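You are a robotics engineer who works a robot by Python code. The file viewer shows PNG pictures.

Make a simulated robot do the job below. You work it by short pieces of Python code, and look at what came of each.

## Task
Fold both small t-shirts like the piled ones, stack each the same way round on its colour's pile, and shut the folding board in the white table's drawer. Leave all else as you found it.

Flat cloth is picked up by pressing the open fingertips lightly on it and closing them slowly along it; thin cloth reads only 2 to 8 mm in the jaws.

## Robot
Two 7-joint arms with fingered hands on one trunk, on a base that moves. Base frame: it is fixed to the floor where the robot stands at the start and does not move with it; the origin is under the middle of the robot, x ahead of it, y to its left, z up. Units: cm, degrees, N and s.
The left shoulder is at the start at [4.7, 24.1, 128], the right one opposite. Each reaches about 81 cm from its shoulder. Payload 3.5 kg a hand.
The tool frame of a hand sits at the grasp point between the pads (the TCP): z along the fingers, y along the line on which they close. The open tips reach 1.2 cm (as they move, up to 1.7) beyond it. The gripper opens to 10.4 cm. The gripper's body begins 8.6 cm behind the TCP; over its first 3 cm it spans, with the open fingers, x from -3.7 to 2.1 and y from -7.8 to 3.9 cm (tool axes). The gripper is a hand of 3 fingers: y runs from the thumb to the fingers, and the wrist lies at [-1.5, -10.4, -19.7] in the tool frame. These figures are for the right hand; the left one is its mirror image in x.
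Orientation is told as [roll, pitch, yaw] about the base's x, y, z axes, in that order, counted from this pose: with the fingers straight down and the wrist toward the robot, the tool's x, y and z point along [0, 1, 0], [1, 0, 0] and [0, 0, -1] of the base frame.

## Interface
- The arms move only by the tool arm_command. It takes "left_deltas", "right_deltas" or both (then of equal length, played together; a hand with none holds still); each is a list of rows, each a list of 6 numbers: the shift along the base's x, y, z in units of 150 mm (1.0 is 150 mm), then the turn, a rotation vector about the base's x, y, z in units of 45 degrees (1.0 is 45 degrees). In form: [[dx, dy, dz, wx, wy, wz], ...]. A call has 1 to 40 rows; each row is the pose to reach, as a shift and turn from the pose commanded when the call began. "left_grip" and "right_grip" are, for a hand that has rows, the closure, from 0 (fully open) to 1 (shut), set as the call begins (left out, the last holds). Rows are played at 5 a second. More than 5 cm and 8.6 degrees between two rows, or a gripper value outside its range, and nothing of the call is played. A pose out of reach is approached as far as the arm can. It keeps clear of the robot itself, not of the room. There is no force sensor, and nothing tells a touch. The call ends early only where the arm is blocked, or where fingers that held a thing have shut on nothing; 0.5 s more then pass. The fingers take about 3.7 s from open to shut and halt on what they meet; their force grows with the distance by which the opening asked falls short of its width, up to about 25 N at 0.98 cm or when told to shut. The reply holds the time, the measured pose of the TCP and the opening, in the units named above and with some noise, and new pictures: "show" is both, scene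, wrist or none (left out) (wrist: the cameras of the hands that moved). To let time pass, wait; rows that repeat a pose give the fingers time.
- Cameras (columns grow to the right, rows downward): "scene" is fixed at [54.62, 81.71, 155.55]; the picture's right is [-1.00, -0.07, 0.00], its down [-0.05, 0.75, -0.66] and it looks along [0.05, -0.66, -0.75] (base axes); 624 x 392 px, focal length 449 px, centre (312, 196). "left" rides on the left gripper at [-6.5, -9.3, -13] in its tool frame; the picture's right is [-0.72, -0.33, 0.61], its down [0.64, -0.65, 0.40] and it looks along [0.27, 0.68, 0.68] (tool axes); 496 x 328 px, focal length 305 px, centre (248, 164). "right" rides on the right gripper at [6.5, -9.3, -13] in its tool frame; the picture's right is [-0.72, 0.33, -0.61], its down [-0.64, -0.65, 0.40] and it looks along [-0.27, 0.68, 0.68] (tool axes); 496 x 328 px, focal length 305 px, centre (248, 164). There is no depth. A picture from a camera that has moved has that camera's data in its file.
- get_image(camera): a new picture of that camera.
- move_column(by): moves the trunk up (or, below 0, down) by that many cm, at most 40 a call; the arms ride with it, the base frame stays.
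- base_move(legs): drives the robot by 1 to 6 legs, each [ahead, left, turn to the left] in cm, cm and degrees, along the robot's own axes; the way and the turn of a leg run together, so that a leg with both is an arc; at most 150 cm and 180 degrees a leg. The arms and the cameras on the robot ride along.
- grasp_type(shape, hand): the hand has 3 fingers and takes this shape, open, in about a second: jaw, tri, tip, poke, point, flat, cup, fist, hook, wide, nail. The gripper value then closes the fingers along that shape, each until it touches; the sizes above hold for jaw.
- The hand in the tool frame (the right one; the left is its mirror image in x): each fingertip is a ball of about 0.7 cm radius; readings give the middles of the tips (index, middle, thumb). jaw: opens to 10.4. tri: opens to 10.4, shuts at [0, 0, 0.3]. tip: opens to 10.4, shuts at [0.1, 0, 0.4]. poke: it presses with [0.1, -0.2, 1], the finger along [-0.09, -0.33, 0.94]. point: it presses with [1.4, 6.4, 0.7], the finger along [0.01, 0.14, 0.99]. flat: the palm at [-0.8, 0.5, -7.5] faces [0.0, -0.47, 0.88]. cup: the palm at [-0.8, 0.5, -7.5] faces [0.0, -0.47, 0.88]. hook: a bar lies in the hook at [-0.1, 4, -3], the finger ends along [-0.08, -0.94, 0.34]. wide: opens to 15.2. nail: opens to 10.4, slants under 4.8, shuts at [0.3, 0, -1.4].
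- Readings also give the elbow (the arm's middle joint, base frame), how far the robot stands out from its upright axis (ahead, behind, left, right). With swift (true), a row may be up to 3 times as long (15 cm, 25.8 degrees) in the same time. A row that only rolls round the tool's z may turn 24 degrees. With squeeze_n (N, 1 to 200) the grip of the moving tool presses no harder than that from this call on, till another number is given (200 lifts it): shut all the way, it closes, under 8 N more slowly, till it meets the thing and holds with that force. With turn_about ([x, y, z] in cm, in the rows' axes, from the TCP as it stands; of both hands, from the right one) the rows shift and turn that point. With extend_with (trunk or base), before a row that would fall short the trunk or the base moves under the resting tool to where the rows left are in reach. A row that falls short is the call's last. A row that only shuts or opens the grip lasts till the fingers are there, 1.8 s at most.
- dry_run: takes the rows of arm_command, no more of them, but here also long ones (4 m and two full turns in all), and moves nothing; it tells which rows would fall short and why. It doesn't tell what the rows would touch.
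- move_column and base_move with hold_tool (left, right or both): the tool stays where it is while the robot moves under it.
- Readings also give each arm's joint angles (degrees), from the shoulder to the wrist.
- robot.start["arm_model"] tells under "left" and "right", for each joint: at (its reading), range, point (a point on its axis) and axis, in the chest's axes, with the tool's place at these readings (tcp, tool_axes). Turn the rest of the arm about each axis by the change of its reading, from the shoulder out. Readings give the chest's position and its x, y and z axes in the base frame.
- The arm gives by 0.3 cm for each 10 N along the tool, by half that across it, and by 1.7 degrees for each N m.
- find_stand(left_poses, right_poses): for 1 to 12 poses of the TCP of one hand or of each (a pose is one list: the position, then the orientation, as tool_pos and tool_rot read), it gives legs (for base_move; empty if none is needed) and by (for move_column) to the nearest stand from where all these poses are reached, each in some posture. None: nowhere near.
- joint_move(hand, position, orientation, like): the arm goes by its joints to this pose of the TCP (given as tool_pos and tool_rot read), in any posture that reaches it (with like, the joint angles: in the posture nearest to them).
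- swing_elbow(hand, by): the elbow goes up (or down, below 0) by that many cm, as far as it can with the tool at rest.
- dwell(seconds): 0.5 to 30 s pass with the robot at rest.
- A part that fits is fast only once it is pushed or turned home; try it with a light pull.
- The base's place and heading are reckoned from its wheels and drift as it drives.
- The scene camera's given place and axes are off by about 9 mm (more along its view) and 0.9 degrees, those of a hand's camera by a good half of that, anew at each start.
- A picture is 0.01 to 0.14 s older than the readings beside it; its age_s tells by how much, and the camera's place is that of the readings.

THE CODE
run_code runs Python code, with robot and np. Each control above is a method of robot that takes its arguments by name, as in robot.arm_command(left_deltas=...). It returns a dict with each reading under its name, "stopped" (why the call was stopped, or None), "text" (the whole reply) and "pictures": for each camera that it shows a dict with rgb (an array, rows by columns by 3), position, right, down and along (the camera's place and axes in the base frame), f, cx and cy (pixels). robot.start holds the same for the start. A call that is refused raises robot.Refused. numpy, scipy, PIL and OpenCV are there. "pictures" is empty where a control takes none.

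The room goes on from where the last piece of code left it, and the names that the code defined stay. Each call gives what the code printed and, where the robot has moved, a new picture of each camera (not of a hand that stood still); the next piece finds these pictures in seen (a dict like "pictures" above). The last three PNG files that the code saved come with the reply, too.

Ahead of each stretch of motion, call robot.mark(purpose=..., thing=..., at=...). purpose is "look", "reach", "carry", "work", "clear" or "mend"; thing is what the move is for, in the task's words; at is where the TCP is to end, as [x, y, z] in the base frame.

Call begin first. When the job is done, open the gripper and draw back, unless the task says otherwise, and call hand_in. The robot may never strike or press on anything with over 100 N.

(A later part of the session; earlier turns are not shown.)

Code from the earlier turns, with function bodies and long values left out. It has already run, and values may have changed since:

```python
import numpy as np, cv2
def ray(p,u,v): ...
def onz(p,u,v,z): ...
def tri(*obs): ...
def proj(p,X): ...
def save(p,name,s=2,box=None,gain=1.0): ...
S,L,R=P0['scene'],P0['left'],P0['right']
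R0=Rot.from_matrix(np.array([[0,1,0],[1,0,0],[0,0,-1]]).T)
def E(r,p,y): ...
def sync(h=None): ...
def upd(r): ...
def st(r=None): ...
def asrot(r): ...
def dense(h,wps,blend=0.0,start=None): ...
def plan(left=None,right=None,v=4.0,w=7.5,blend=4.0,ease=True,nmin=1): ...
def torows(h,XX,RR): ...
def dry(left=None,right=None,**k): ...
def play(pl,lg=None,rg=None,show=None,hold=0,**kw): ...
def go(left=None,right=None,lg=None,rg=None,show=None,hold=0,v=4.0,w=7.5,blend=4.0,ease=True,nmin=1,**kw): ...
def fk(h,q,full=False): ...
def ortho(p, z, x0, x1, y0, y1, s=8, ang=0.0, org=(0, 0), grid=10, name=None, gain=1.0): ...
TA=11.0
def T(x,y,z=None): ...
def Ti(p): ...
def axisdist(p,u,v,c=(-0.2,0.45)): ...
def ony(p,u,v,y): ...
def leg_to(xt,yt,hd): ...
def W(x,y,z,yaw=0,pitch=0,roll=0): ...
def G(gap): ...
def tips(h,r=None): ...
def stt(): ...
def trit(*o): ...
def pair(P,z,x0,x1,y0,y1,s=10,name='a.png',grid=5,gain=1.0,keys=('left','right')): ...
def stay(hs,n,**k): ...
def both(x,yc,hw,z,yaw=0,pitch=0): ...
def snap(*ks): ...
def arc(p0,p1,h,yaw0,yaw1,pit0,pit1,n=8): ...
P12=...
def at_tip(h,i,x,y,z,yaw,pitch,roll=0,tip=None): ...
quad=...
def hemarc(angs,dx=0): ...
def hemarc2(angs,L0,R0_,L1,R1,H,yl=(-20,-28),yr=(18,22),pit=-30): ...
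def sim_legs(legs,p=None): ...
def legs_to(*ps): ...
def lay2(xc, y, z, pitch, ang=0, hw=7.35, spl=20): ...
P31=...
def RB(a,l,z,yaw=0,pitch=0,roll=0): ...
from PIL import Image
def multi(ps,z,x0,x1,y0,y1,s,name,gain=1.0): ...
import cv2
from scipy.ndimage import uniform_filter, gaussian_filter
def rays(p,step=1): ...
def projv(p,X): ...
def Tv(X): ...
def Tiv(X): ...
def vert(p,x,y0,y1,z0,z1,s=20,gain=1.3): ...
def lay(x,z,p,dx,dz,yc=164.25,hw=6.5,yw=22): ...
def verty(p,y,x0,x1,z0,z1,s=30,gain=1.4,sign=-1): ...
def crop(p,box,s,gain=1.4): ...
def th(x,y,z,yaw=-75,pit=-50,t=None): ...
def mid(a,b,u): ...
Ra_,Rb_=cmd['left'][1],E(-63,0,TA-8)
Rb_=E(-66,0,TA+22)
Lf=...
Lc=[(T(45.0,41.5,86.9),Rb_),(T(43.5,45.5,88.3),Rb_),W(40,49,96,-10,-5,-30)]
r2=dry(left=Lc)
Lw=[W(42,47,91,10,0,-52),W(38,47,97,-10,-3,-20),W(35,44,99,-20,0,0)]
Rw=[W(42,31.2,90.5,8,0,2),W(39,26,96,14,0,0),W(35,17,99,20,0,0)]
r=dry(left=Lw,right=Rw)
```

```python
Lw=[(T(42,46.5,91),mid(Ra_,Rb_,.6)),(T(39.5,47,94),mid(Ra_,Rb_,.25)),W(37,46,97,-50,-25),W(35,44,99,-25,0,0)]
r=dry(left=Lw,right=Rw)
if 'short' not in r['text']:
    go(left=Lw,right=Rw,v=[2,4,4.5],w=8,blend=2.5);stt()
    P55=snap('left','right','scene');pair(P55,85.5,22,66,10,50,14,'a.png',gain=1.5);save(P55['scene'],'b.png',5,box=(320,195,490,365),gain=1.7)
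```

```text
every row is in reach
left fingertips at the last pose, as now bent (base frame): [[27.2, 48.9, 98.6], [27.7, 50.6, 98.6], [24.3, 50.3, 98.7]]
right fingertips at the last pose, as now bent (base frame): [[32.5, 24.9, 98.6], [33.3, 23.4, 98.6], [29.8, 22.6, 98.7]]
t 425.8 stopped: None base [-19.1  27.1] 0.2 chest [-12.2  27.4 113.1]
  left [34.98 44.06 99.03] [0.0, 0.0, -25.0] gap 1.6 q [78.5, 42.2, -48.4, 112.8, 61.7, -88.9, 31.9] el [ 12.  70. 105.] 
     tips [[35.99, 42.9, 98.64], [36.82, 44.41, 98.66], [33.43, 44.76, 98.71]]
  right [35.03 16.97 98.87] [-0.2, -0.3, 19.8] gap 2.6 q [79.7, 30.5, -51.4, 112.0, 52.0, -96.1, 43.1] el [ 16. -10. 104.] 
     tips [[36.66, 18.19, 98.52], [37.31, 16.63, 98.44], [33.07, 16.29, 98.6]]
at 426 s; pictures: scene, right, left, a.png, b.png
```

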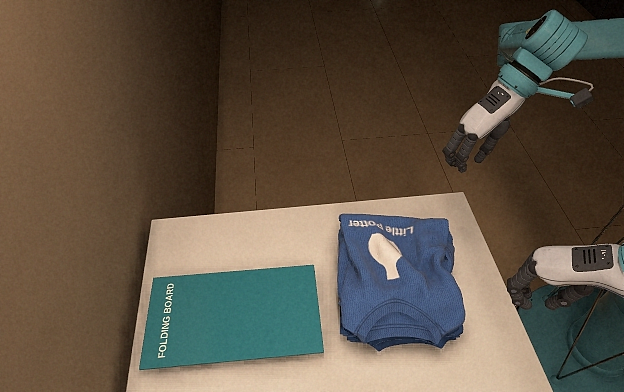

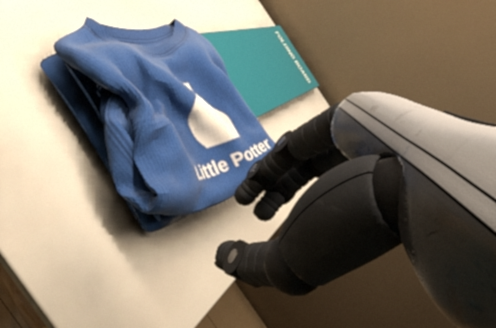

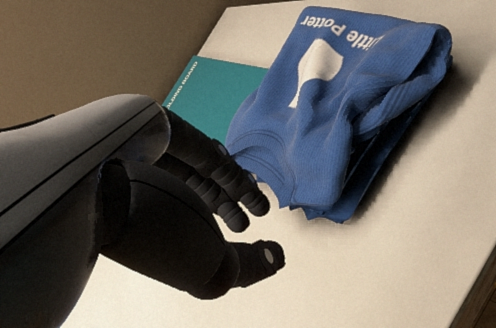

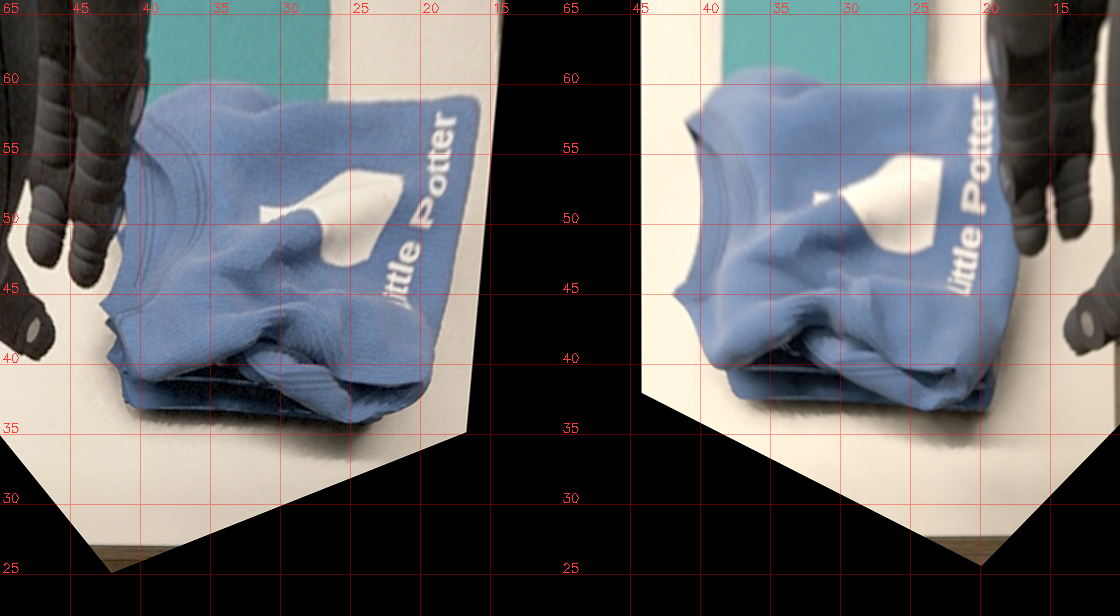

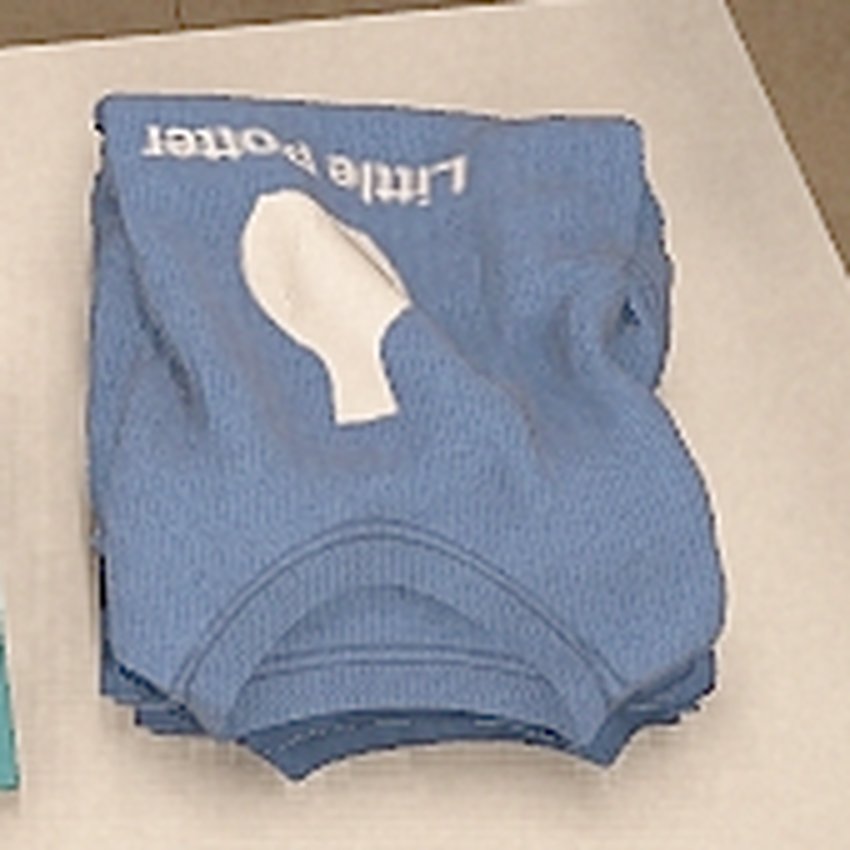

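```python
def hmap(P,x0,x1,y0,y1,z0,z1,s=8,dz=0.2,win=11,dx=0.35):
    xs=np.arange(x1,x0,-1/s);ys=np.arange(y1,y0,-1/s);Y,X=np.meshgrid(ys,xs);zs=np.arange(z0,z1,dz);C=[]
    g={h:gaussian_filter(np.log(P[h]['rgb'].astype('f4').mean(2)+8),0.7) for h in ('left','right')}
    for z in zs:
        I=[]
        for h,o in (('left',-dx),('right',dx)):
            u,v,d=projv(P[h],Tv(np.stack([X+o,Y,np.full_like(X,z)],-1)));I.append(cv2.remap(g[h],u.astype('f4'),v.astype('f4'),cv2.INTER_LINEAR))
        a,b=[i-gaussian_filter(i,8) for i in I]
        C.append(gaussian_filter(a*b,win/2)/np.sqrt(gaussian_filter(a*a,win/2)*gaussian_filter(b*b,win/2)+1e-7))
    C=np.array(C);return xs,ys,zs[C.argmax(0)],C.max(0)
xs,ys,Z,Cm=hmap(P55,36,61,15,44,83,91)
print('     y:',' '.join('%5.0f'%y for y in ys[8::16]))
for i in range(8,len(xs),16): print('x %4.0f '%xs[i],' '.join(('%5.1f'%Z[i,j] if Cm[i,j]>0.6 else '    .') for j in range(8,len(ys),16)))
save(P55['left'],'a.png',5,box=(220,0,465,230),gain=2.0);save(P55['right'],'b.png',4.6,box=(35,10,285,240),gain=2.0)
```

```text
y:    43    41    39    37    35    33    31    29    27    25    23    21    19    17
x   60      .  90.6  90.6  90.6  86.2  83.6  83.4     .  84.0  84.4  84.6  90.8  90.8  90.6
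x   58      .  90.4  90.4  90.6  87.0  87.6  83.2  84.0  85.0  84.8  86.0  90.6  90.6  90.4
x   56      .  90.2  90.2  90.6  87.4  87.8  84.6  86.2  86.2  86.4  87.2  90.8  90.8  89.2
x   54   89.6  90.4  90.4  84.0  83.4  88.2  87.2  86.4  86.6  87.6  87.2  87.2  86.6  89.4
x   52      .  89.6  89.6  90.6  87.0  87.6  88.0  86.8  86.4  86.4  87.2  87.2  89.8     .
x   50   88.8  88.8     .     .  86.8  86.4  90.0  87.4  87.2  87.4  86.8  90.0  89.4  88.2
x   48   88.2  88.8  89.0     .  87.0  87.2  87.2  85.2  88.4  85.6  85.4  85.4  88.2     .
x   46   87.4  87.4     .  86.2  87.6  87.8  87.8  86.6  86.0  85.8  85.2  85.2  87.8     .
x   44   83.6  83.4  83.0  83.4  87.2  87.0  87.0  87.4     .  83.8     .  90.0  84.2  83.8
x   42      .     .     .  85.6  87.6  87.4  87.2  88.0  88.0     .  83.8  90.2     .  88.2
x   40      .     .     .  83.0  83.0  84.6  85.4  85.8  86.0  85.2  87.2     .     .  84.2
x   38      .     .     .  83.0  83.0  83.0  83.0  84.6  84.2  83.0  87.8     .  89.2  83.8
at 426 s; pictures: a.png, b.png
```

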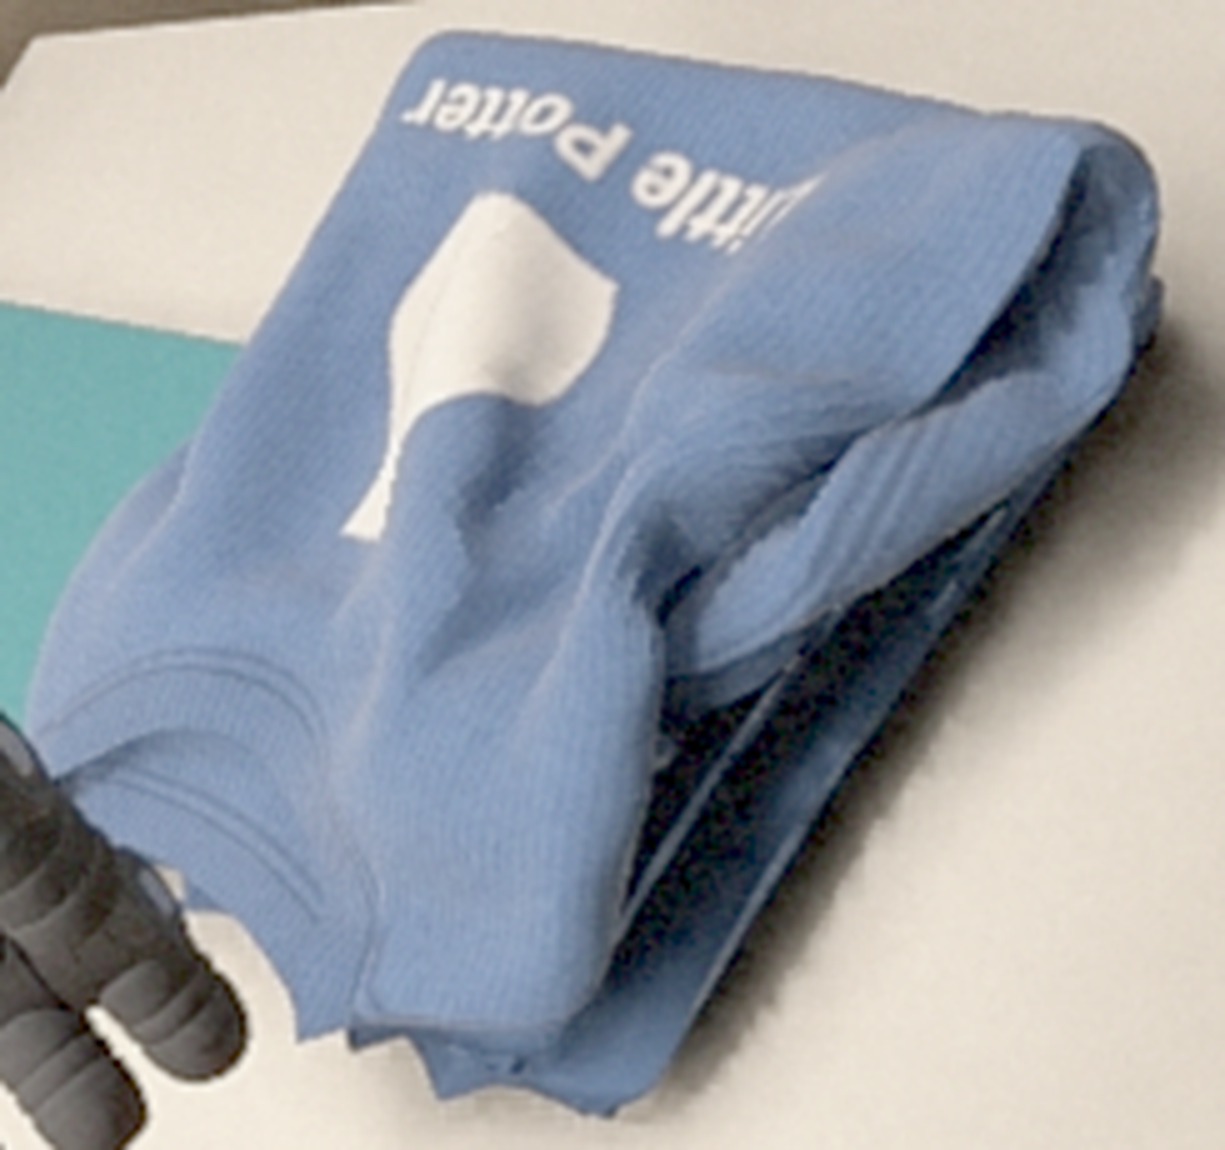

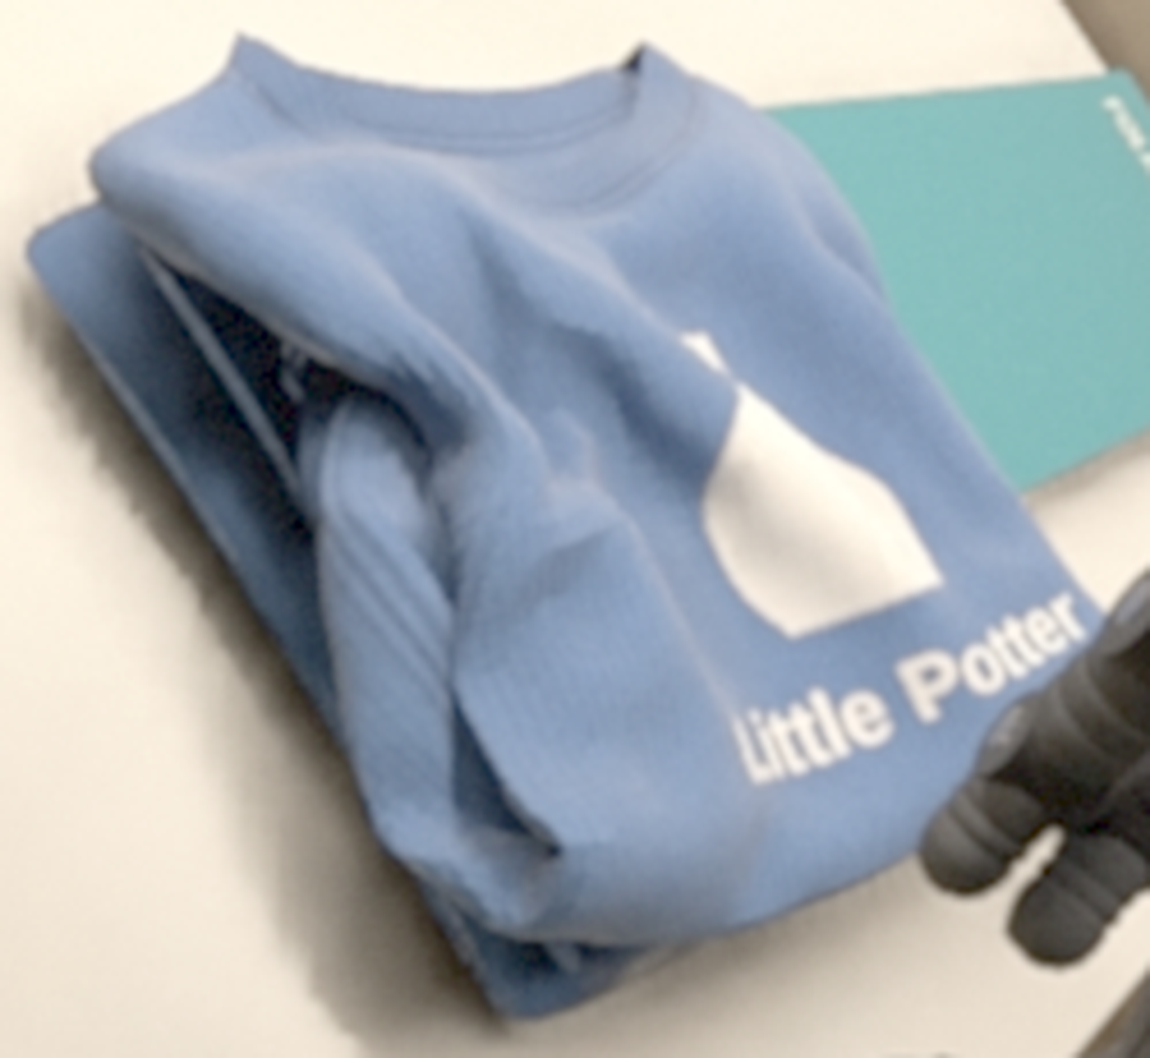

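```python
print('handle right end',trit((P12['left'],350,12.4),(P31['left'],285,253.7)))
for z in (70,72,74): print(z,Ti(onz(P12['left'],350,12.4,z)).round(1),Ti(onz(P12['left'],401,52.4,z)).round(1))
def ix(x,y,z,pit=24): return at_tip('right',0,x,y,z,8,pit)
Rw=[W(45,25,95,12,15),ix(50.3,30,90),ix(50,30,86.9),ix(46,30.3,86.7),ix(42.3,30.6,86.8),ix(40.5,30.6,89.5),W(35,22,98,18,5)]
r=dry(right=Rw)
if 'short' not in r['text']:
    robot.mark(purpose='work',thing='blue t-shirt',at=list(Rw[4][0]))
    go(right=Rw,v=[4.5,4,2,1.3,1.3,2.5,4.5],w=8,blend=1.5);stt()
    P56=snap('left','right','scene');pair(P56,85.5,22,66,10,50,14,'a.png',gain=1.5);save(P56['scene'],'b.png',5,box=(320,195,490,365),gain=1.7)
```

```text
handle right end (array([25.04, 35.34, 71.59]), [0.54, 0.54])
70 [24.  33.1 70. ] [24.  46.4 70. ]
72 [24.6 35.7 72. ] [24.6 48.2 72. ]
74 [25.2 38.4 74. ] [25.3 50.1 74. ]
right hand would fall short: row 6, 7, 8 (row 6: the arm is stretched; short by 2.3 cm and 3.0 degrees; another posture of the arm reaches the last pose; with extend_with the robot looks for a place from which the rows are in reach)
right fingertips at the last pose, as now bent (base frame): [[31.6, 29.8, 97.4], [32.4, 28.3, 97.4], [28.3, 27.3, 97.9]]
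at 426 s; pictures: scene
```

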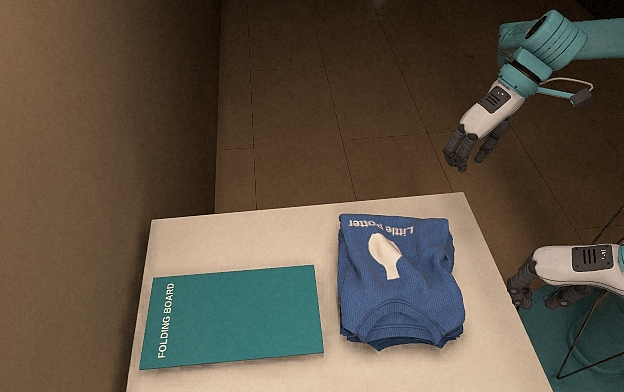

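```python
def ix(x,y,z,pit): return at_tip('right',0,x,y,z,18,pit)
Rw=[W(44,25,95,18,6),ix(50.3,30,90,9),ix(50,30,86.9,10),ix(46,30.3,86.7,16),ix(42.3,30.6,86.8,20),ix(40.5,30.6,89.5,18),W(35,22,98,18,5)]
r=dry(right=Rw)
if 'short' not in r['text']:
    robot.mark(purpose='work',thing='blue t-shirt',at=list(Rw[4][0]))
    go(right=Rw,v=[4.5,4,2,1.3,1.3,2.5,4.5],w=8,blend=1.5);stt()
    P56=snap('left','right','scene');pair(P56,85.5,22,66,10,50,14,'a.png',gain=1.5);save(P56['scene'],'b.png',5,box=(320,195,490,365),gain=1.7)
```

```text
every row is in reach
right fingertips at the last pose, as now bent (base frame): [[31.6, 29.8, 97.4], [32.4, 28.3, 97.4], [28.3, 27.3, 97.9]]
t 430.0 stopped: None base [-19.1  27.1] 0.1 chest [-12.1  27.3 113.1]
  left [34.97 44.07 99.01] [0.0, 0.0, -25.1] gap 1.6 q [78.4, 42.2, -48.4, 112.8, 61.7, -88.8, 31.8] el [ 12.  70. 105.] 
     tips [[35.98, 42.91, 98.62], [36.81, 44.42, 98.64], [33.42, 44.77, 98.69]]
  right [34.98 22.01 97.97] [0.0, 4.9, 17.9] gap 2.68 q [97.3, 26.6, -74.1, 103.5, 62.8, -86.9, 55.9] el [ 18.  -8. 112.] 
     tips [[36.61, 23.17, 97.45], [37.21, 21.58, 97.36], [32.98, 21.39, 97.89]]
at 430 s; pictures: scene, right, a.png, b.png
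```

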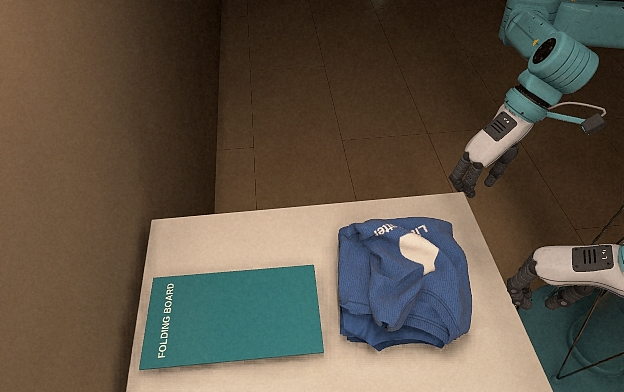

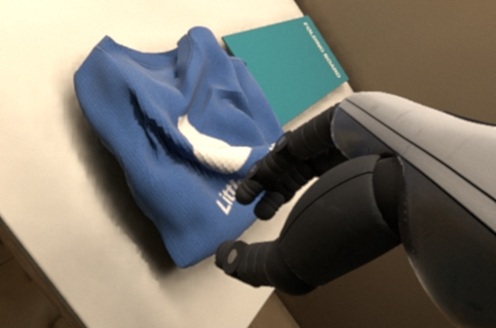

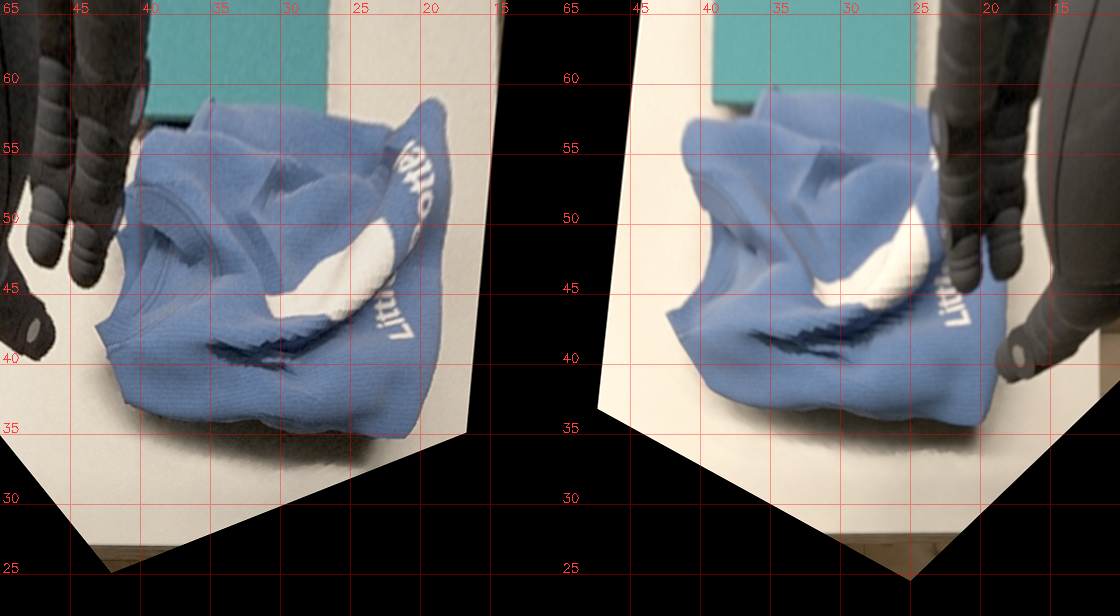

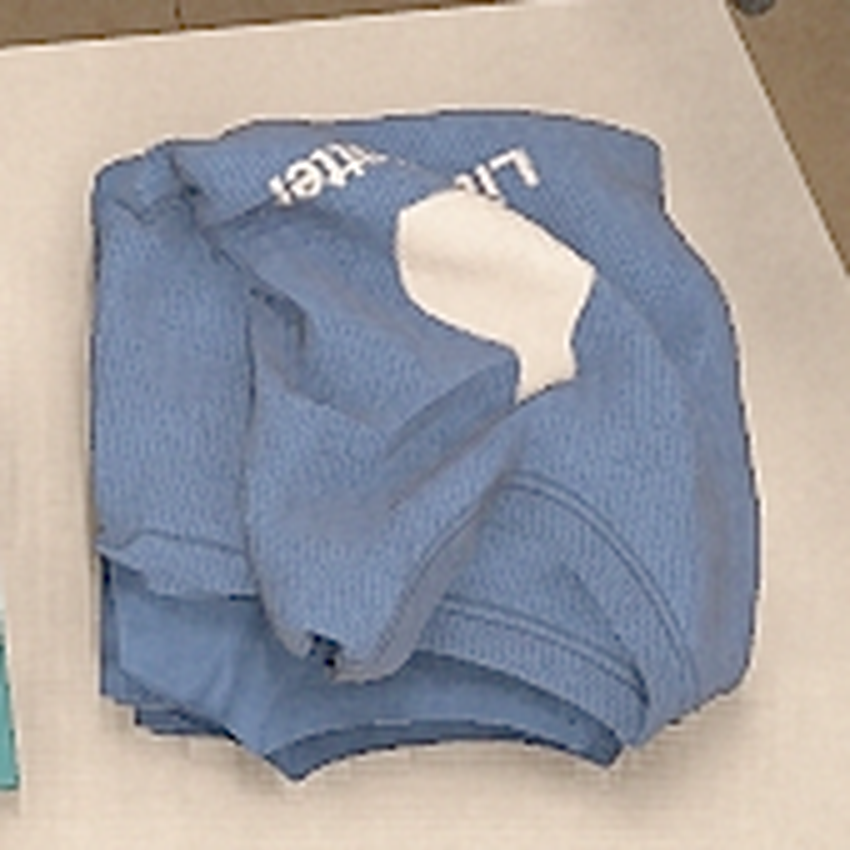

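```python
xs,ys,Z,Cm=hmap(P56,34,61,15,44,83.5,90.5,win=9)
print('     y:',' '.join('%5.0f'%y for y in ys[8::16]))
for i in range(8,len(xs),12): print('x %4.1f '%xs[i],' '.join(('%5.1f'%Z[i,j] if Cm[i,j]>0.7 else '    .') for j in range(8,len(ys),16)))
save(P56['left'],'a.png',4.6,box=(220,0,475,230),gain=2.0);save(P56['right'],'b.png',4.6,box=(60,15,310,275),gain=2.0)
multi([P55['scene'],P56['scene']],86.5,32,66,12,46,17,'c.png',gain=1.7)
```

```text
y:    43    41    39    37    35    33    31    29    27    25    23    21    19    17
x 60.0      .     .     .  84.7  85.5  84.9  84.7  84.5     .     .     .     .     .     .
x 58.5      .     .     .  85.1  85.5  85.7  85.7  85.3     .     .     .     .     .  83.5
x 57.0      .     .     .  85.3  85.7  86.3  86.7  83.7  85.1     .     .  84.3     .  83.9
x 55.5      .     .     .     .     .  86.7  87.9  84.9  87.5     .     .     .     .  84.3
x 54.0      .     .     .     .  86.9  87.1  87.1  86.5  88.3     .     .     .     .  84.1
x 52.5      .     .     .     .  87.3  87.5  87.3  87.1  88.9     .     .     .     .  83.9
x 51.0      .     .     .  87.7  88.1  87.1  87.3  87.3  85.7     .     .     .     .  83.7
x 49.5      .     .     .  87.7  87.7  86.9  86.7  87.3  86.9     .     .     .     .  86.3
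x 48.0      .     .     .  85.1  87.7     .  87.1  86.5  87.5  88.3     .  87.5     .     .
x 46.5      .     .     .  85.3  87.7     .  87.1  86.3  86.3  88.3     .     .     .     .
x 45.0   84.1  83.9  84.7     .  83.5  87.7  87.7  86.3  86.7  87.5     .     .     .  84.9
x 43.5   84.3  84.5  85.1  85.5  87.3  86.9  86.9  86.9  87.7  86.9  85.7     .     .  86.1
x 42.0   84.1  83.5  85.7  86.9  87.7  87.5  86.9  88.1  86.9  86.7  84.1  85.9     .     .
x 40.5      .     .  85.7  87.3  87.5  87.9  88.1  86.9  86.7  86.7  86.3     .     .     .
x 39.0      .     .  86.9  86.7  86.5  85.7  85.7  86.1  86.7  84.3  86.3  88.7     .     .
x 37.5      .     .     .     .  83.5  87.3  86.9  86.5  86.7  85.7  89.1  89.5  84.1     .
x 36.0      .  83.5     .     .  84.3  84.5  83.7  89.7  83.5  83.5  83.5     .     .     .
x 34.5      .     .  83.5  83.5  83.5  83.5  83.5  83.5  83.5  83.5     .     .     .     .
at 430 s; pictures: a.png, b.png, c.png
```

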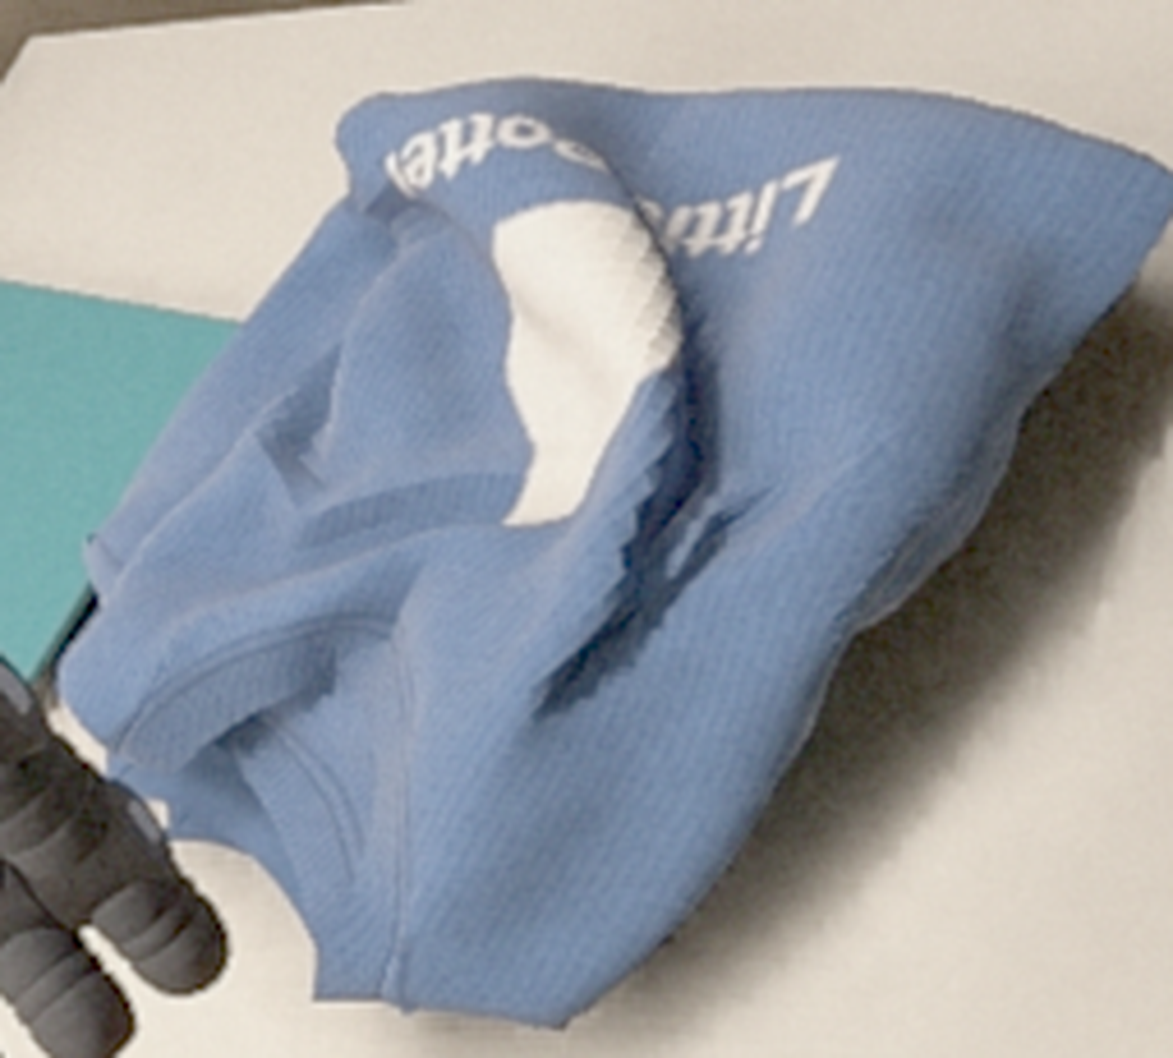

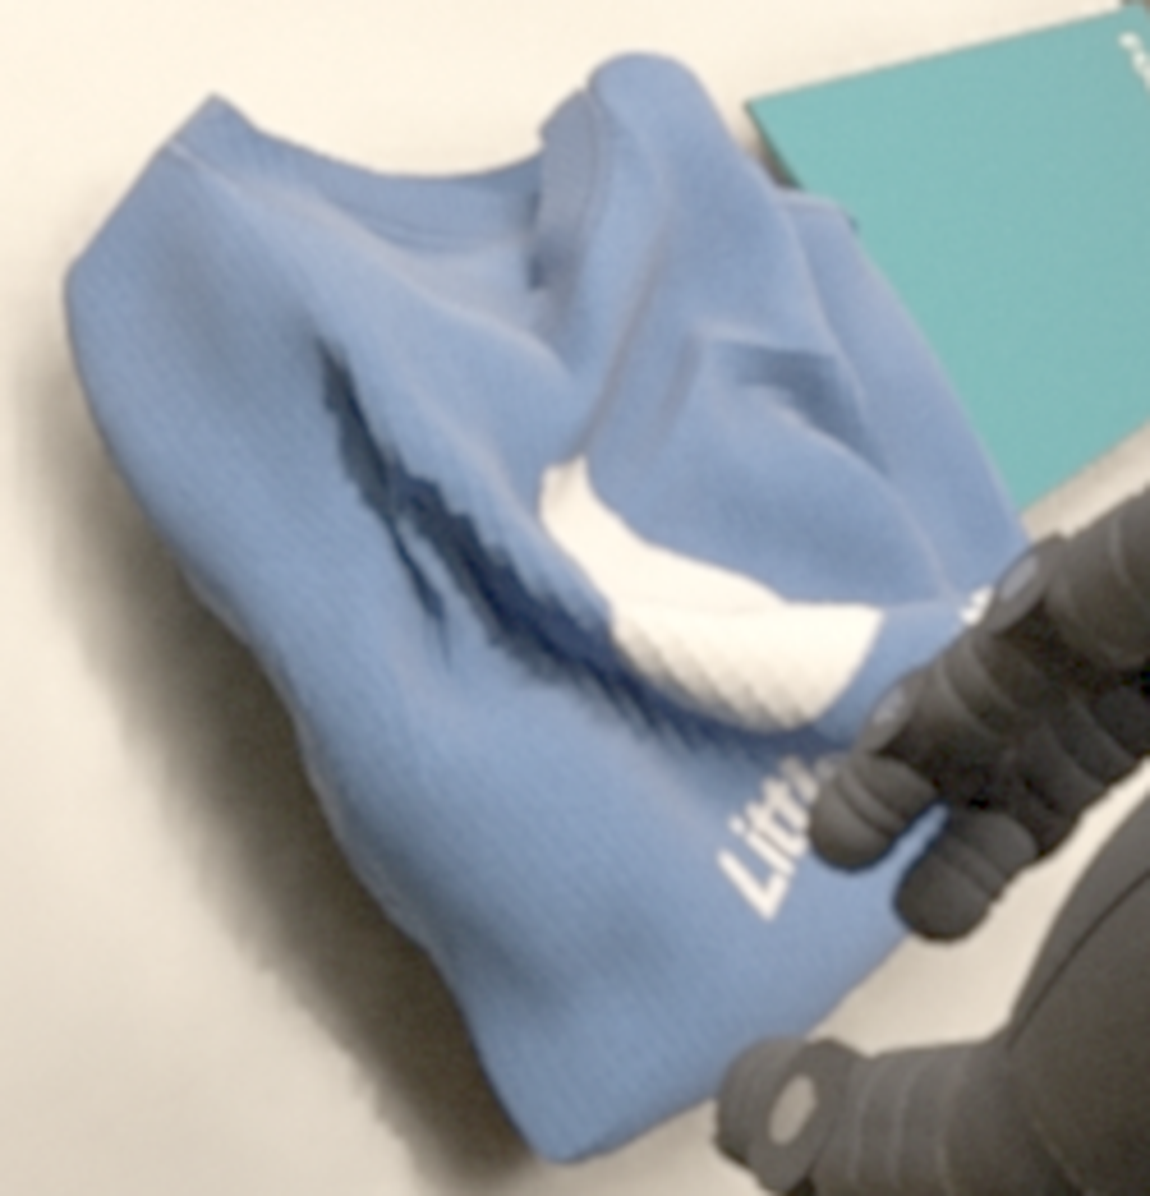

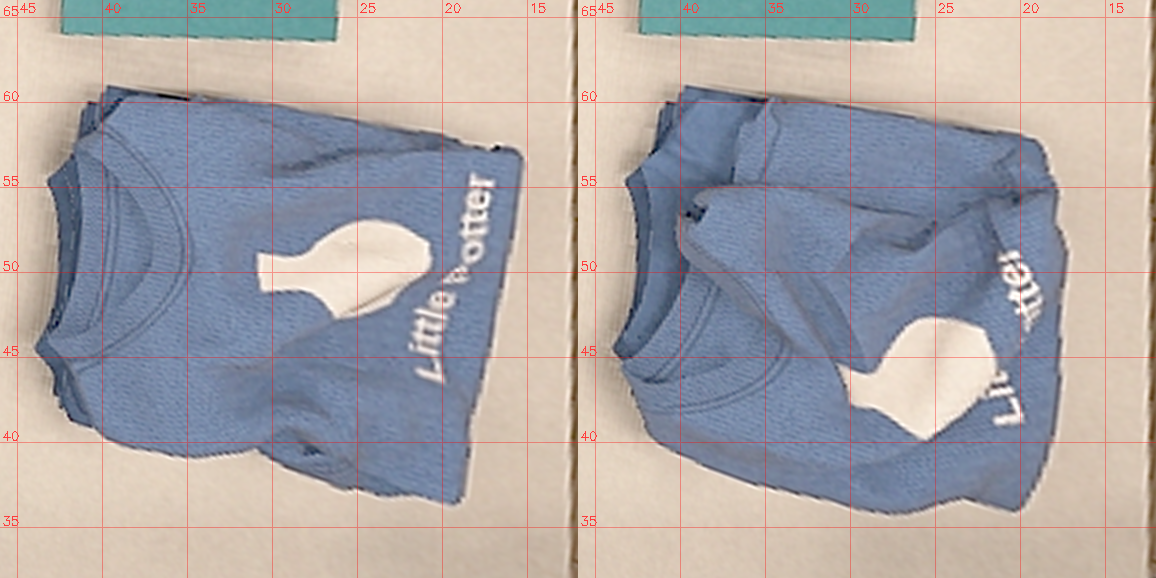

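```python
Lw=[W(45,39,95,-26,-8),W(51.2,36.2,90.5,-26,-15),W(51.4,36.2,87.0,-26,-15)];Rw=[W(44,24,95,24,-8),W(50.3,26.2,90.5,26,-15),W(50.5,26.2,87.0,26,-15)]
L1=W(54.4,36.3,87.0,-26,-17);R1=W(54.5,26,87.0,26,-17);L2=W(57.2,36.5,86.9,-26,-20);R2=W(58,25.7,86.9,26,-20)
r=dry(left=Lw+[L1,L2],right=Rw+[R1,R2])
if 'short' not in r['text']:
    robot.mark(purpose='mend',thing='blue t-shirt',at=list(R2[0]))
    go(left=Lw,right=Rw,lg=G(1.3),rg=G(1.3),v=[4.5,4,3,1.3],blend=2);stt()
    Pa=snap('scene')
    go(left=[L1],right=[R1],v=1.0);stt()
    Pb=snap('left','right','scene');multi([Pa['scene'],Pb['scene']],86.5,32,66,12,46,17,'c.png',gain=1.7);quad(Pb,g=1.7,s=1.3)
```

```text
every row is in reach
left fingertips at the last pose, as now bent (base frame): [[50.5, 45.8, 87.0], [50.9, 47.4, 87.0], [47.7, 47.1, 86.0]]
right fingertips at the last pose, as now bent (base frame): [[53.3, 38.0, 87.2], [54.3, 36.6, 87.2], [50.5, 35.2, 85.9]]
t 432.2 stopped: None base [-19.1  27.1] 0.1 chest [-12.2  27.3 113.1]
  left [51.3  36.21 86.99] [0.0, -15.0, -26.2] gap 1.4 q [71.5, 21.4, -56.2, 73.3, 42.5, -50.4, 18.0] el [ 16.  60. 100.] 
     tips [[52.26, 35.12, 86.98], [53.09, 36.53, 86.97], [50.07, 36.77, 86.29]]
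  right [50.47 26.22 86.97] [0.1, -15.2, 26.1] gap 1.24 q [83.3, 16.1, -78.3, 70.3, 42.0, -45.1, 38.9] el [ 18.  -2. 104.] 
     tips [[51.44, 27.43, 86.95], [52.28, 25.77, 86.92], [49.21, 25.63, 86.33]]
t 434.0 stopped: None base [-19.1  27.1] 0.1 chest [-12.2  27.4 113.1]
  left [54.35 36.34 87.05] [0.1, -16.7, -26.2] gap 1.4 q [74.0, 17.5, -55.8, 62.5, 45.8, -45.1, 11.4] el [ 17.  58. 101.] 
     tips [[55.31, 35.25, 87.07], [56.14, 36.66, 87.07], [53.14, 36.89, 86.31]]
  right [54.5  26.04 86.98] [0.0, -17.0, 26.1] gap 1.48 q [84.5, 10.5, -77.4, 55.2, 48.2, -37.6, 28.9] el [ 19.   1. 105.] 
     tips [[55.47, 27.25, 87.0], [56.31, 25.59, 86.98], [53.33, 25.48, 86.41]]
at 434 s; pictures: scene, right, left, c.png, a.png
```

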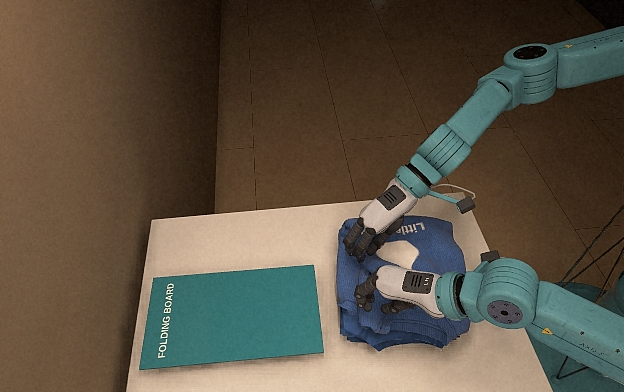

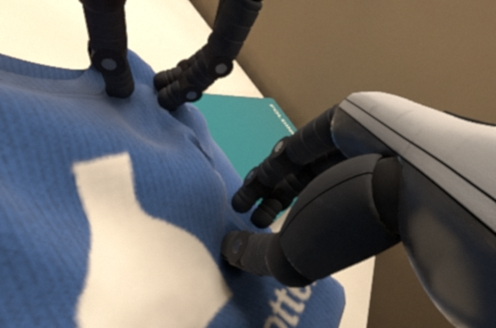

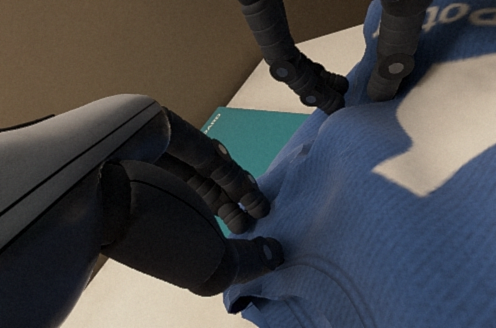

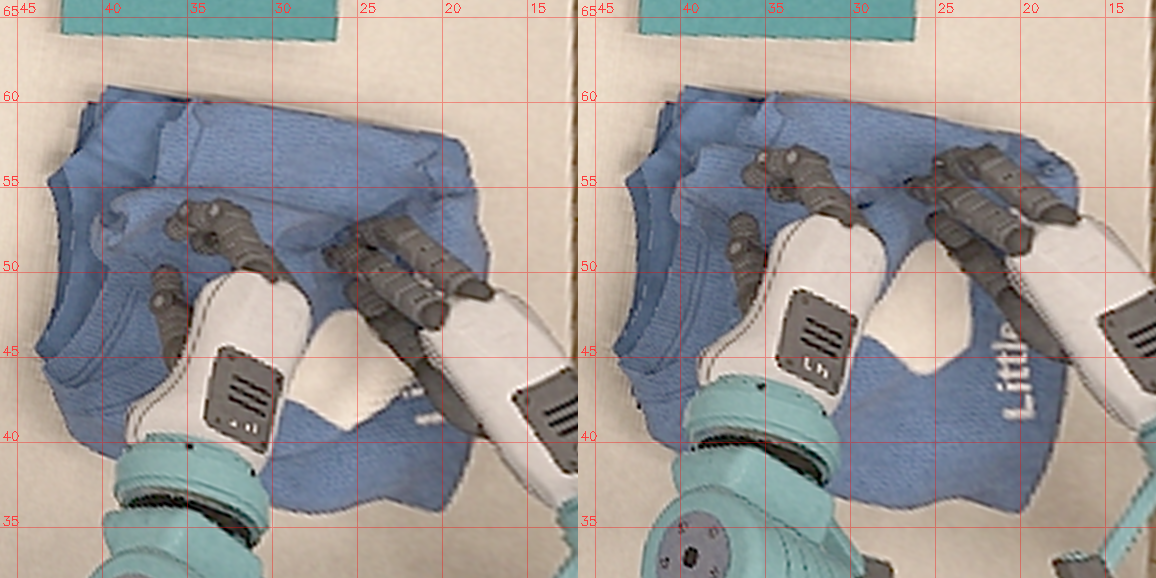

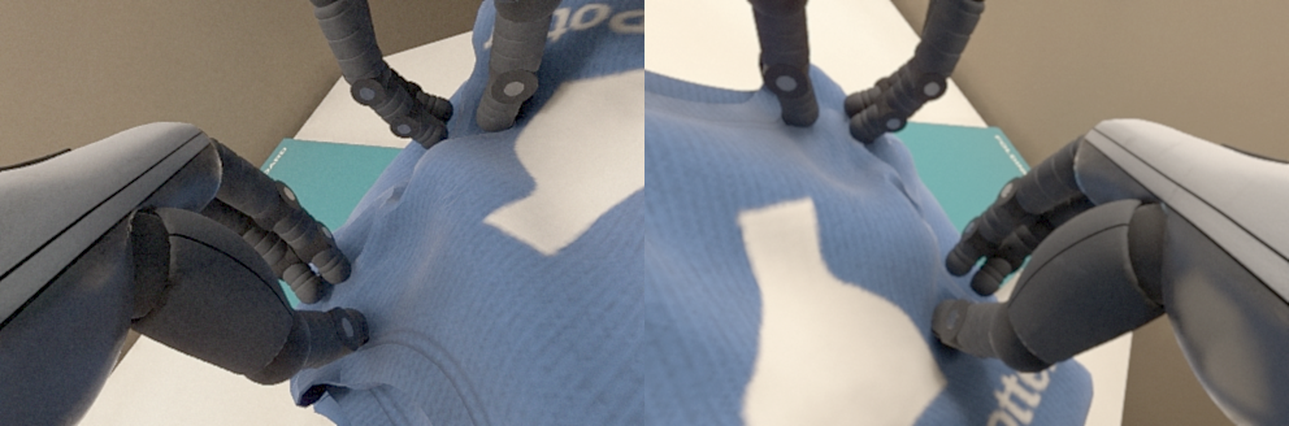

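```python
L2=W(57.9,37.0,86.95,-26,-20);R2=W(58.0,25.7,86.95,26,-20)
r=dry(left=[L2],right=[R2])
if 'short' not in r['text']:
    go(left=[L2],right=[R2],v=1.0);stt()
    Pa=Pb;Pb=snap('left','right','scene');multi([Pa['scene'],Pb['scene']],86.5,32,66,12,46,17,'c.png',gain=1.7);quad(Pb,g=1.7,s=1.3)
```

```text
every row is in reach
left fingertips at the last pose, as now bent (base frame): [[50.9, 46.4, 87.0], [51.4, 48.1, 87.0], [48.5, 47.7, 86.1]]
right fingertips at the last pose, as now bent (base frame): [[52.5, 37.4, 87.0], [53.6, 36.2, 87.1], [51.2, 35.8, 86.4]]
t 437.4 stopped: None base [-19.1  27.1] 0.1 chest [-12.2  27.3 113.1]
  left [57.91 37.03 86.9 ] [0.3, -20.1, -26.2] gap 1.32 q [76.6, 12.8, -54.4, 48.1, 52.4, -36.7, 0.0] el [ 18.  56. 102.] 
     tips [[58.87, 35.95, 87.0], [59.7, 37.36, 87.01], [56.83, 37.56, 86.13]]
  right [57.95 25.71 86.89] [-0.2, -19.7, 25.8] gap 1.28 q [85.4, 3.7, -75.8, 38.3, 56.5, -29.8, 15.9] el [ 19.   4. 105.] 
     tips [[58.93, 26.92, 86.98], [59.75, 25.25, 86.96], [56.85, 25.25, 86.12]]
at 438 s; pictures: scene, right, left, c.png, a.png
```

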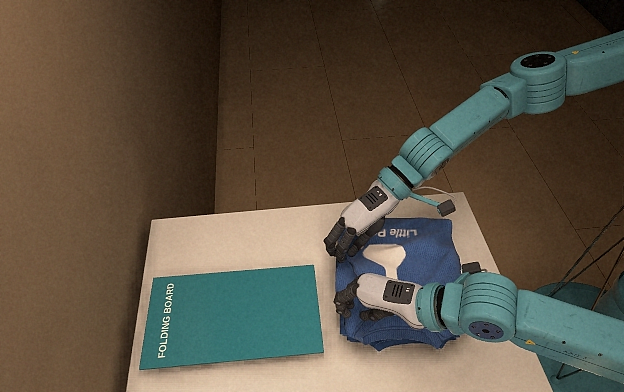

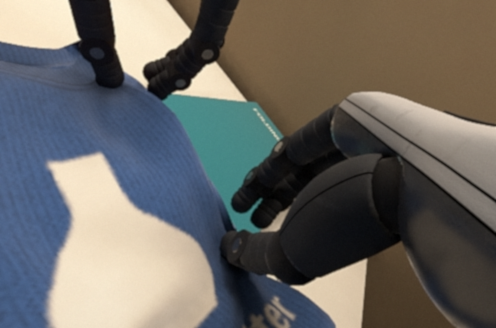

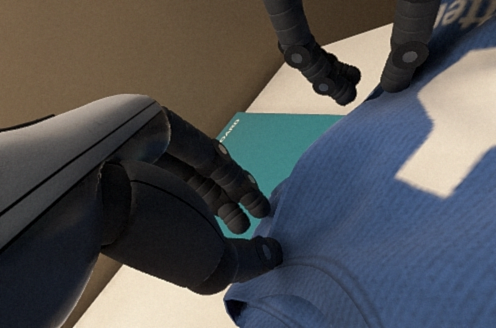

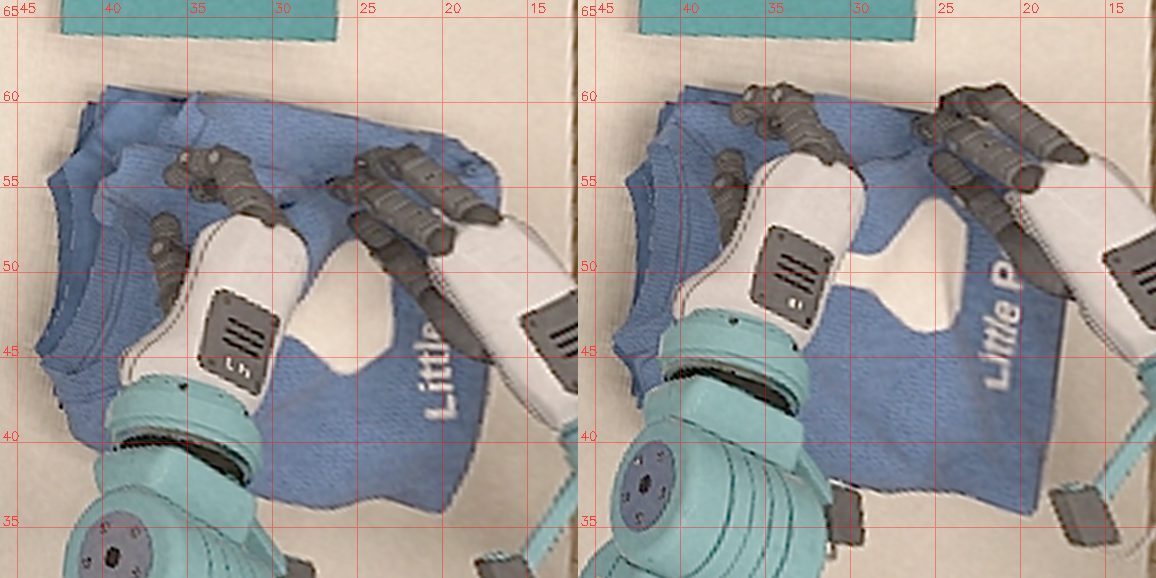

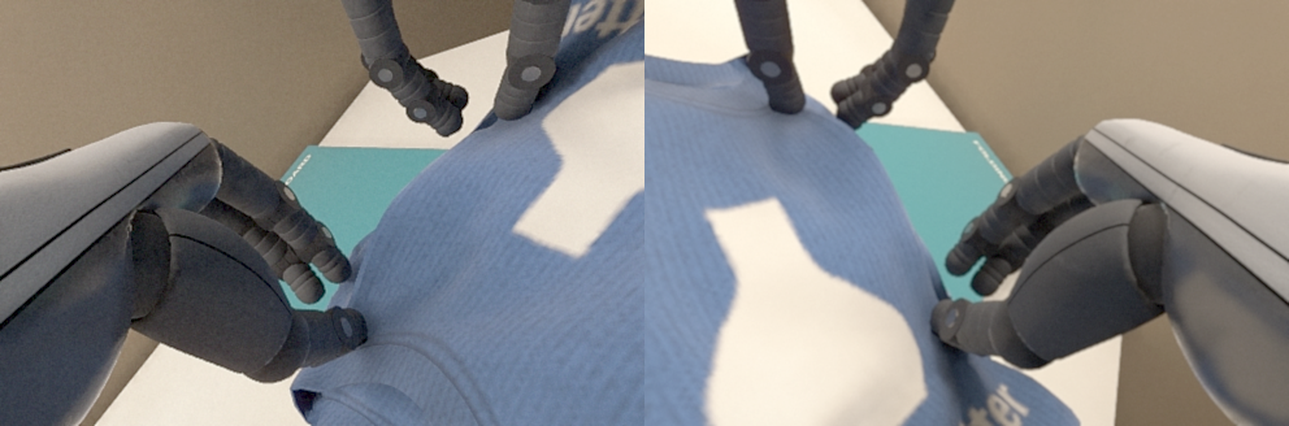

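```python
Lw=[W(57.9,37.0,90.5,-26,-20),W(48,41,96.5,-25,-8),W(35,44,99,-25,0)];Rw=[W(58,25.7,90.5,26,-20),W(48,21,96.5,22,-8),W(35,17,99,20,0)]
r=dry(left=Lw,right=Rw)
if 'short' not in r['text']:
    robot.mark(purpose='clear',thing='blue t-shirt',at=list(Lw[-1][0]))
    go(left=Lw,right=Rw,v=[1.8,4,4.5,4.5],blend=1.5);stt()
    P57=snap('left','right','scene');multi([S,P57['scene']],86.5,32,66,12,46,17,'a.png',gain=1.7)
    Image.fromarray(np.hstack([crop(P57['left'],(220,0,470,240),2.8,1.9),crop(P57['right'],(35,0,285,240),2.8,1.7)])).save('b.png')
```

```text
every row is in reach
left fingertips at the last pose, as now bent (base frame): [[27.1, 49.0, 98.6], [27.6, 50.6, 98.6], [24.5, 50.2, 98.7]]
right fingertips at the last pose, as now bent (base frame): [[31.9, 24.6, 98.6], [32.9, 23.2, 98.6], [29.8, 22.6, 98.7]]
t 440.9 stopped: None base [-19.1  27. ] 0.1 chest [-12.1  27.3 113.1]
  left [34.99 43.98 98.95] [0.0, -0.1, -24.9] gap 1.32 q [79.3, 42.7, -49.7, 113.0, 62.0, -88.0, 32.6] el [ 12.  70. 106.] 
     tips [[35.92, 42.94, 98.59], [36.72, 44.37, 98.55], [33.72, 44.57, 98.64]]
  right [34.98 16.97 98.93] [0.1, -0.2, 20.1] gap 1.36 q [98.1, 38.5, -74.6, 112.0, 63.3, -80.4, 52.5] el [ 15. -13. 112.] 
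     tips [[36.02, 18.05, 98.55], [36.67, 16.31, 98.51], [33.55, 16.46, 98.6]]
at 441 s; pictures: scene, right, left, a.png, b.png
```

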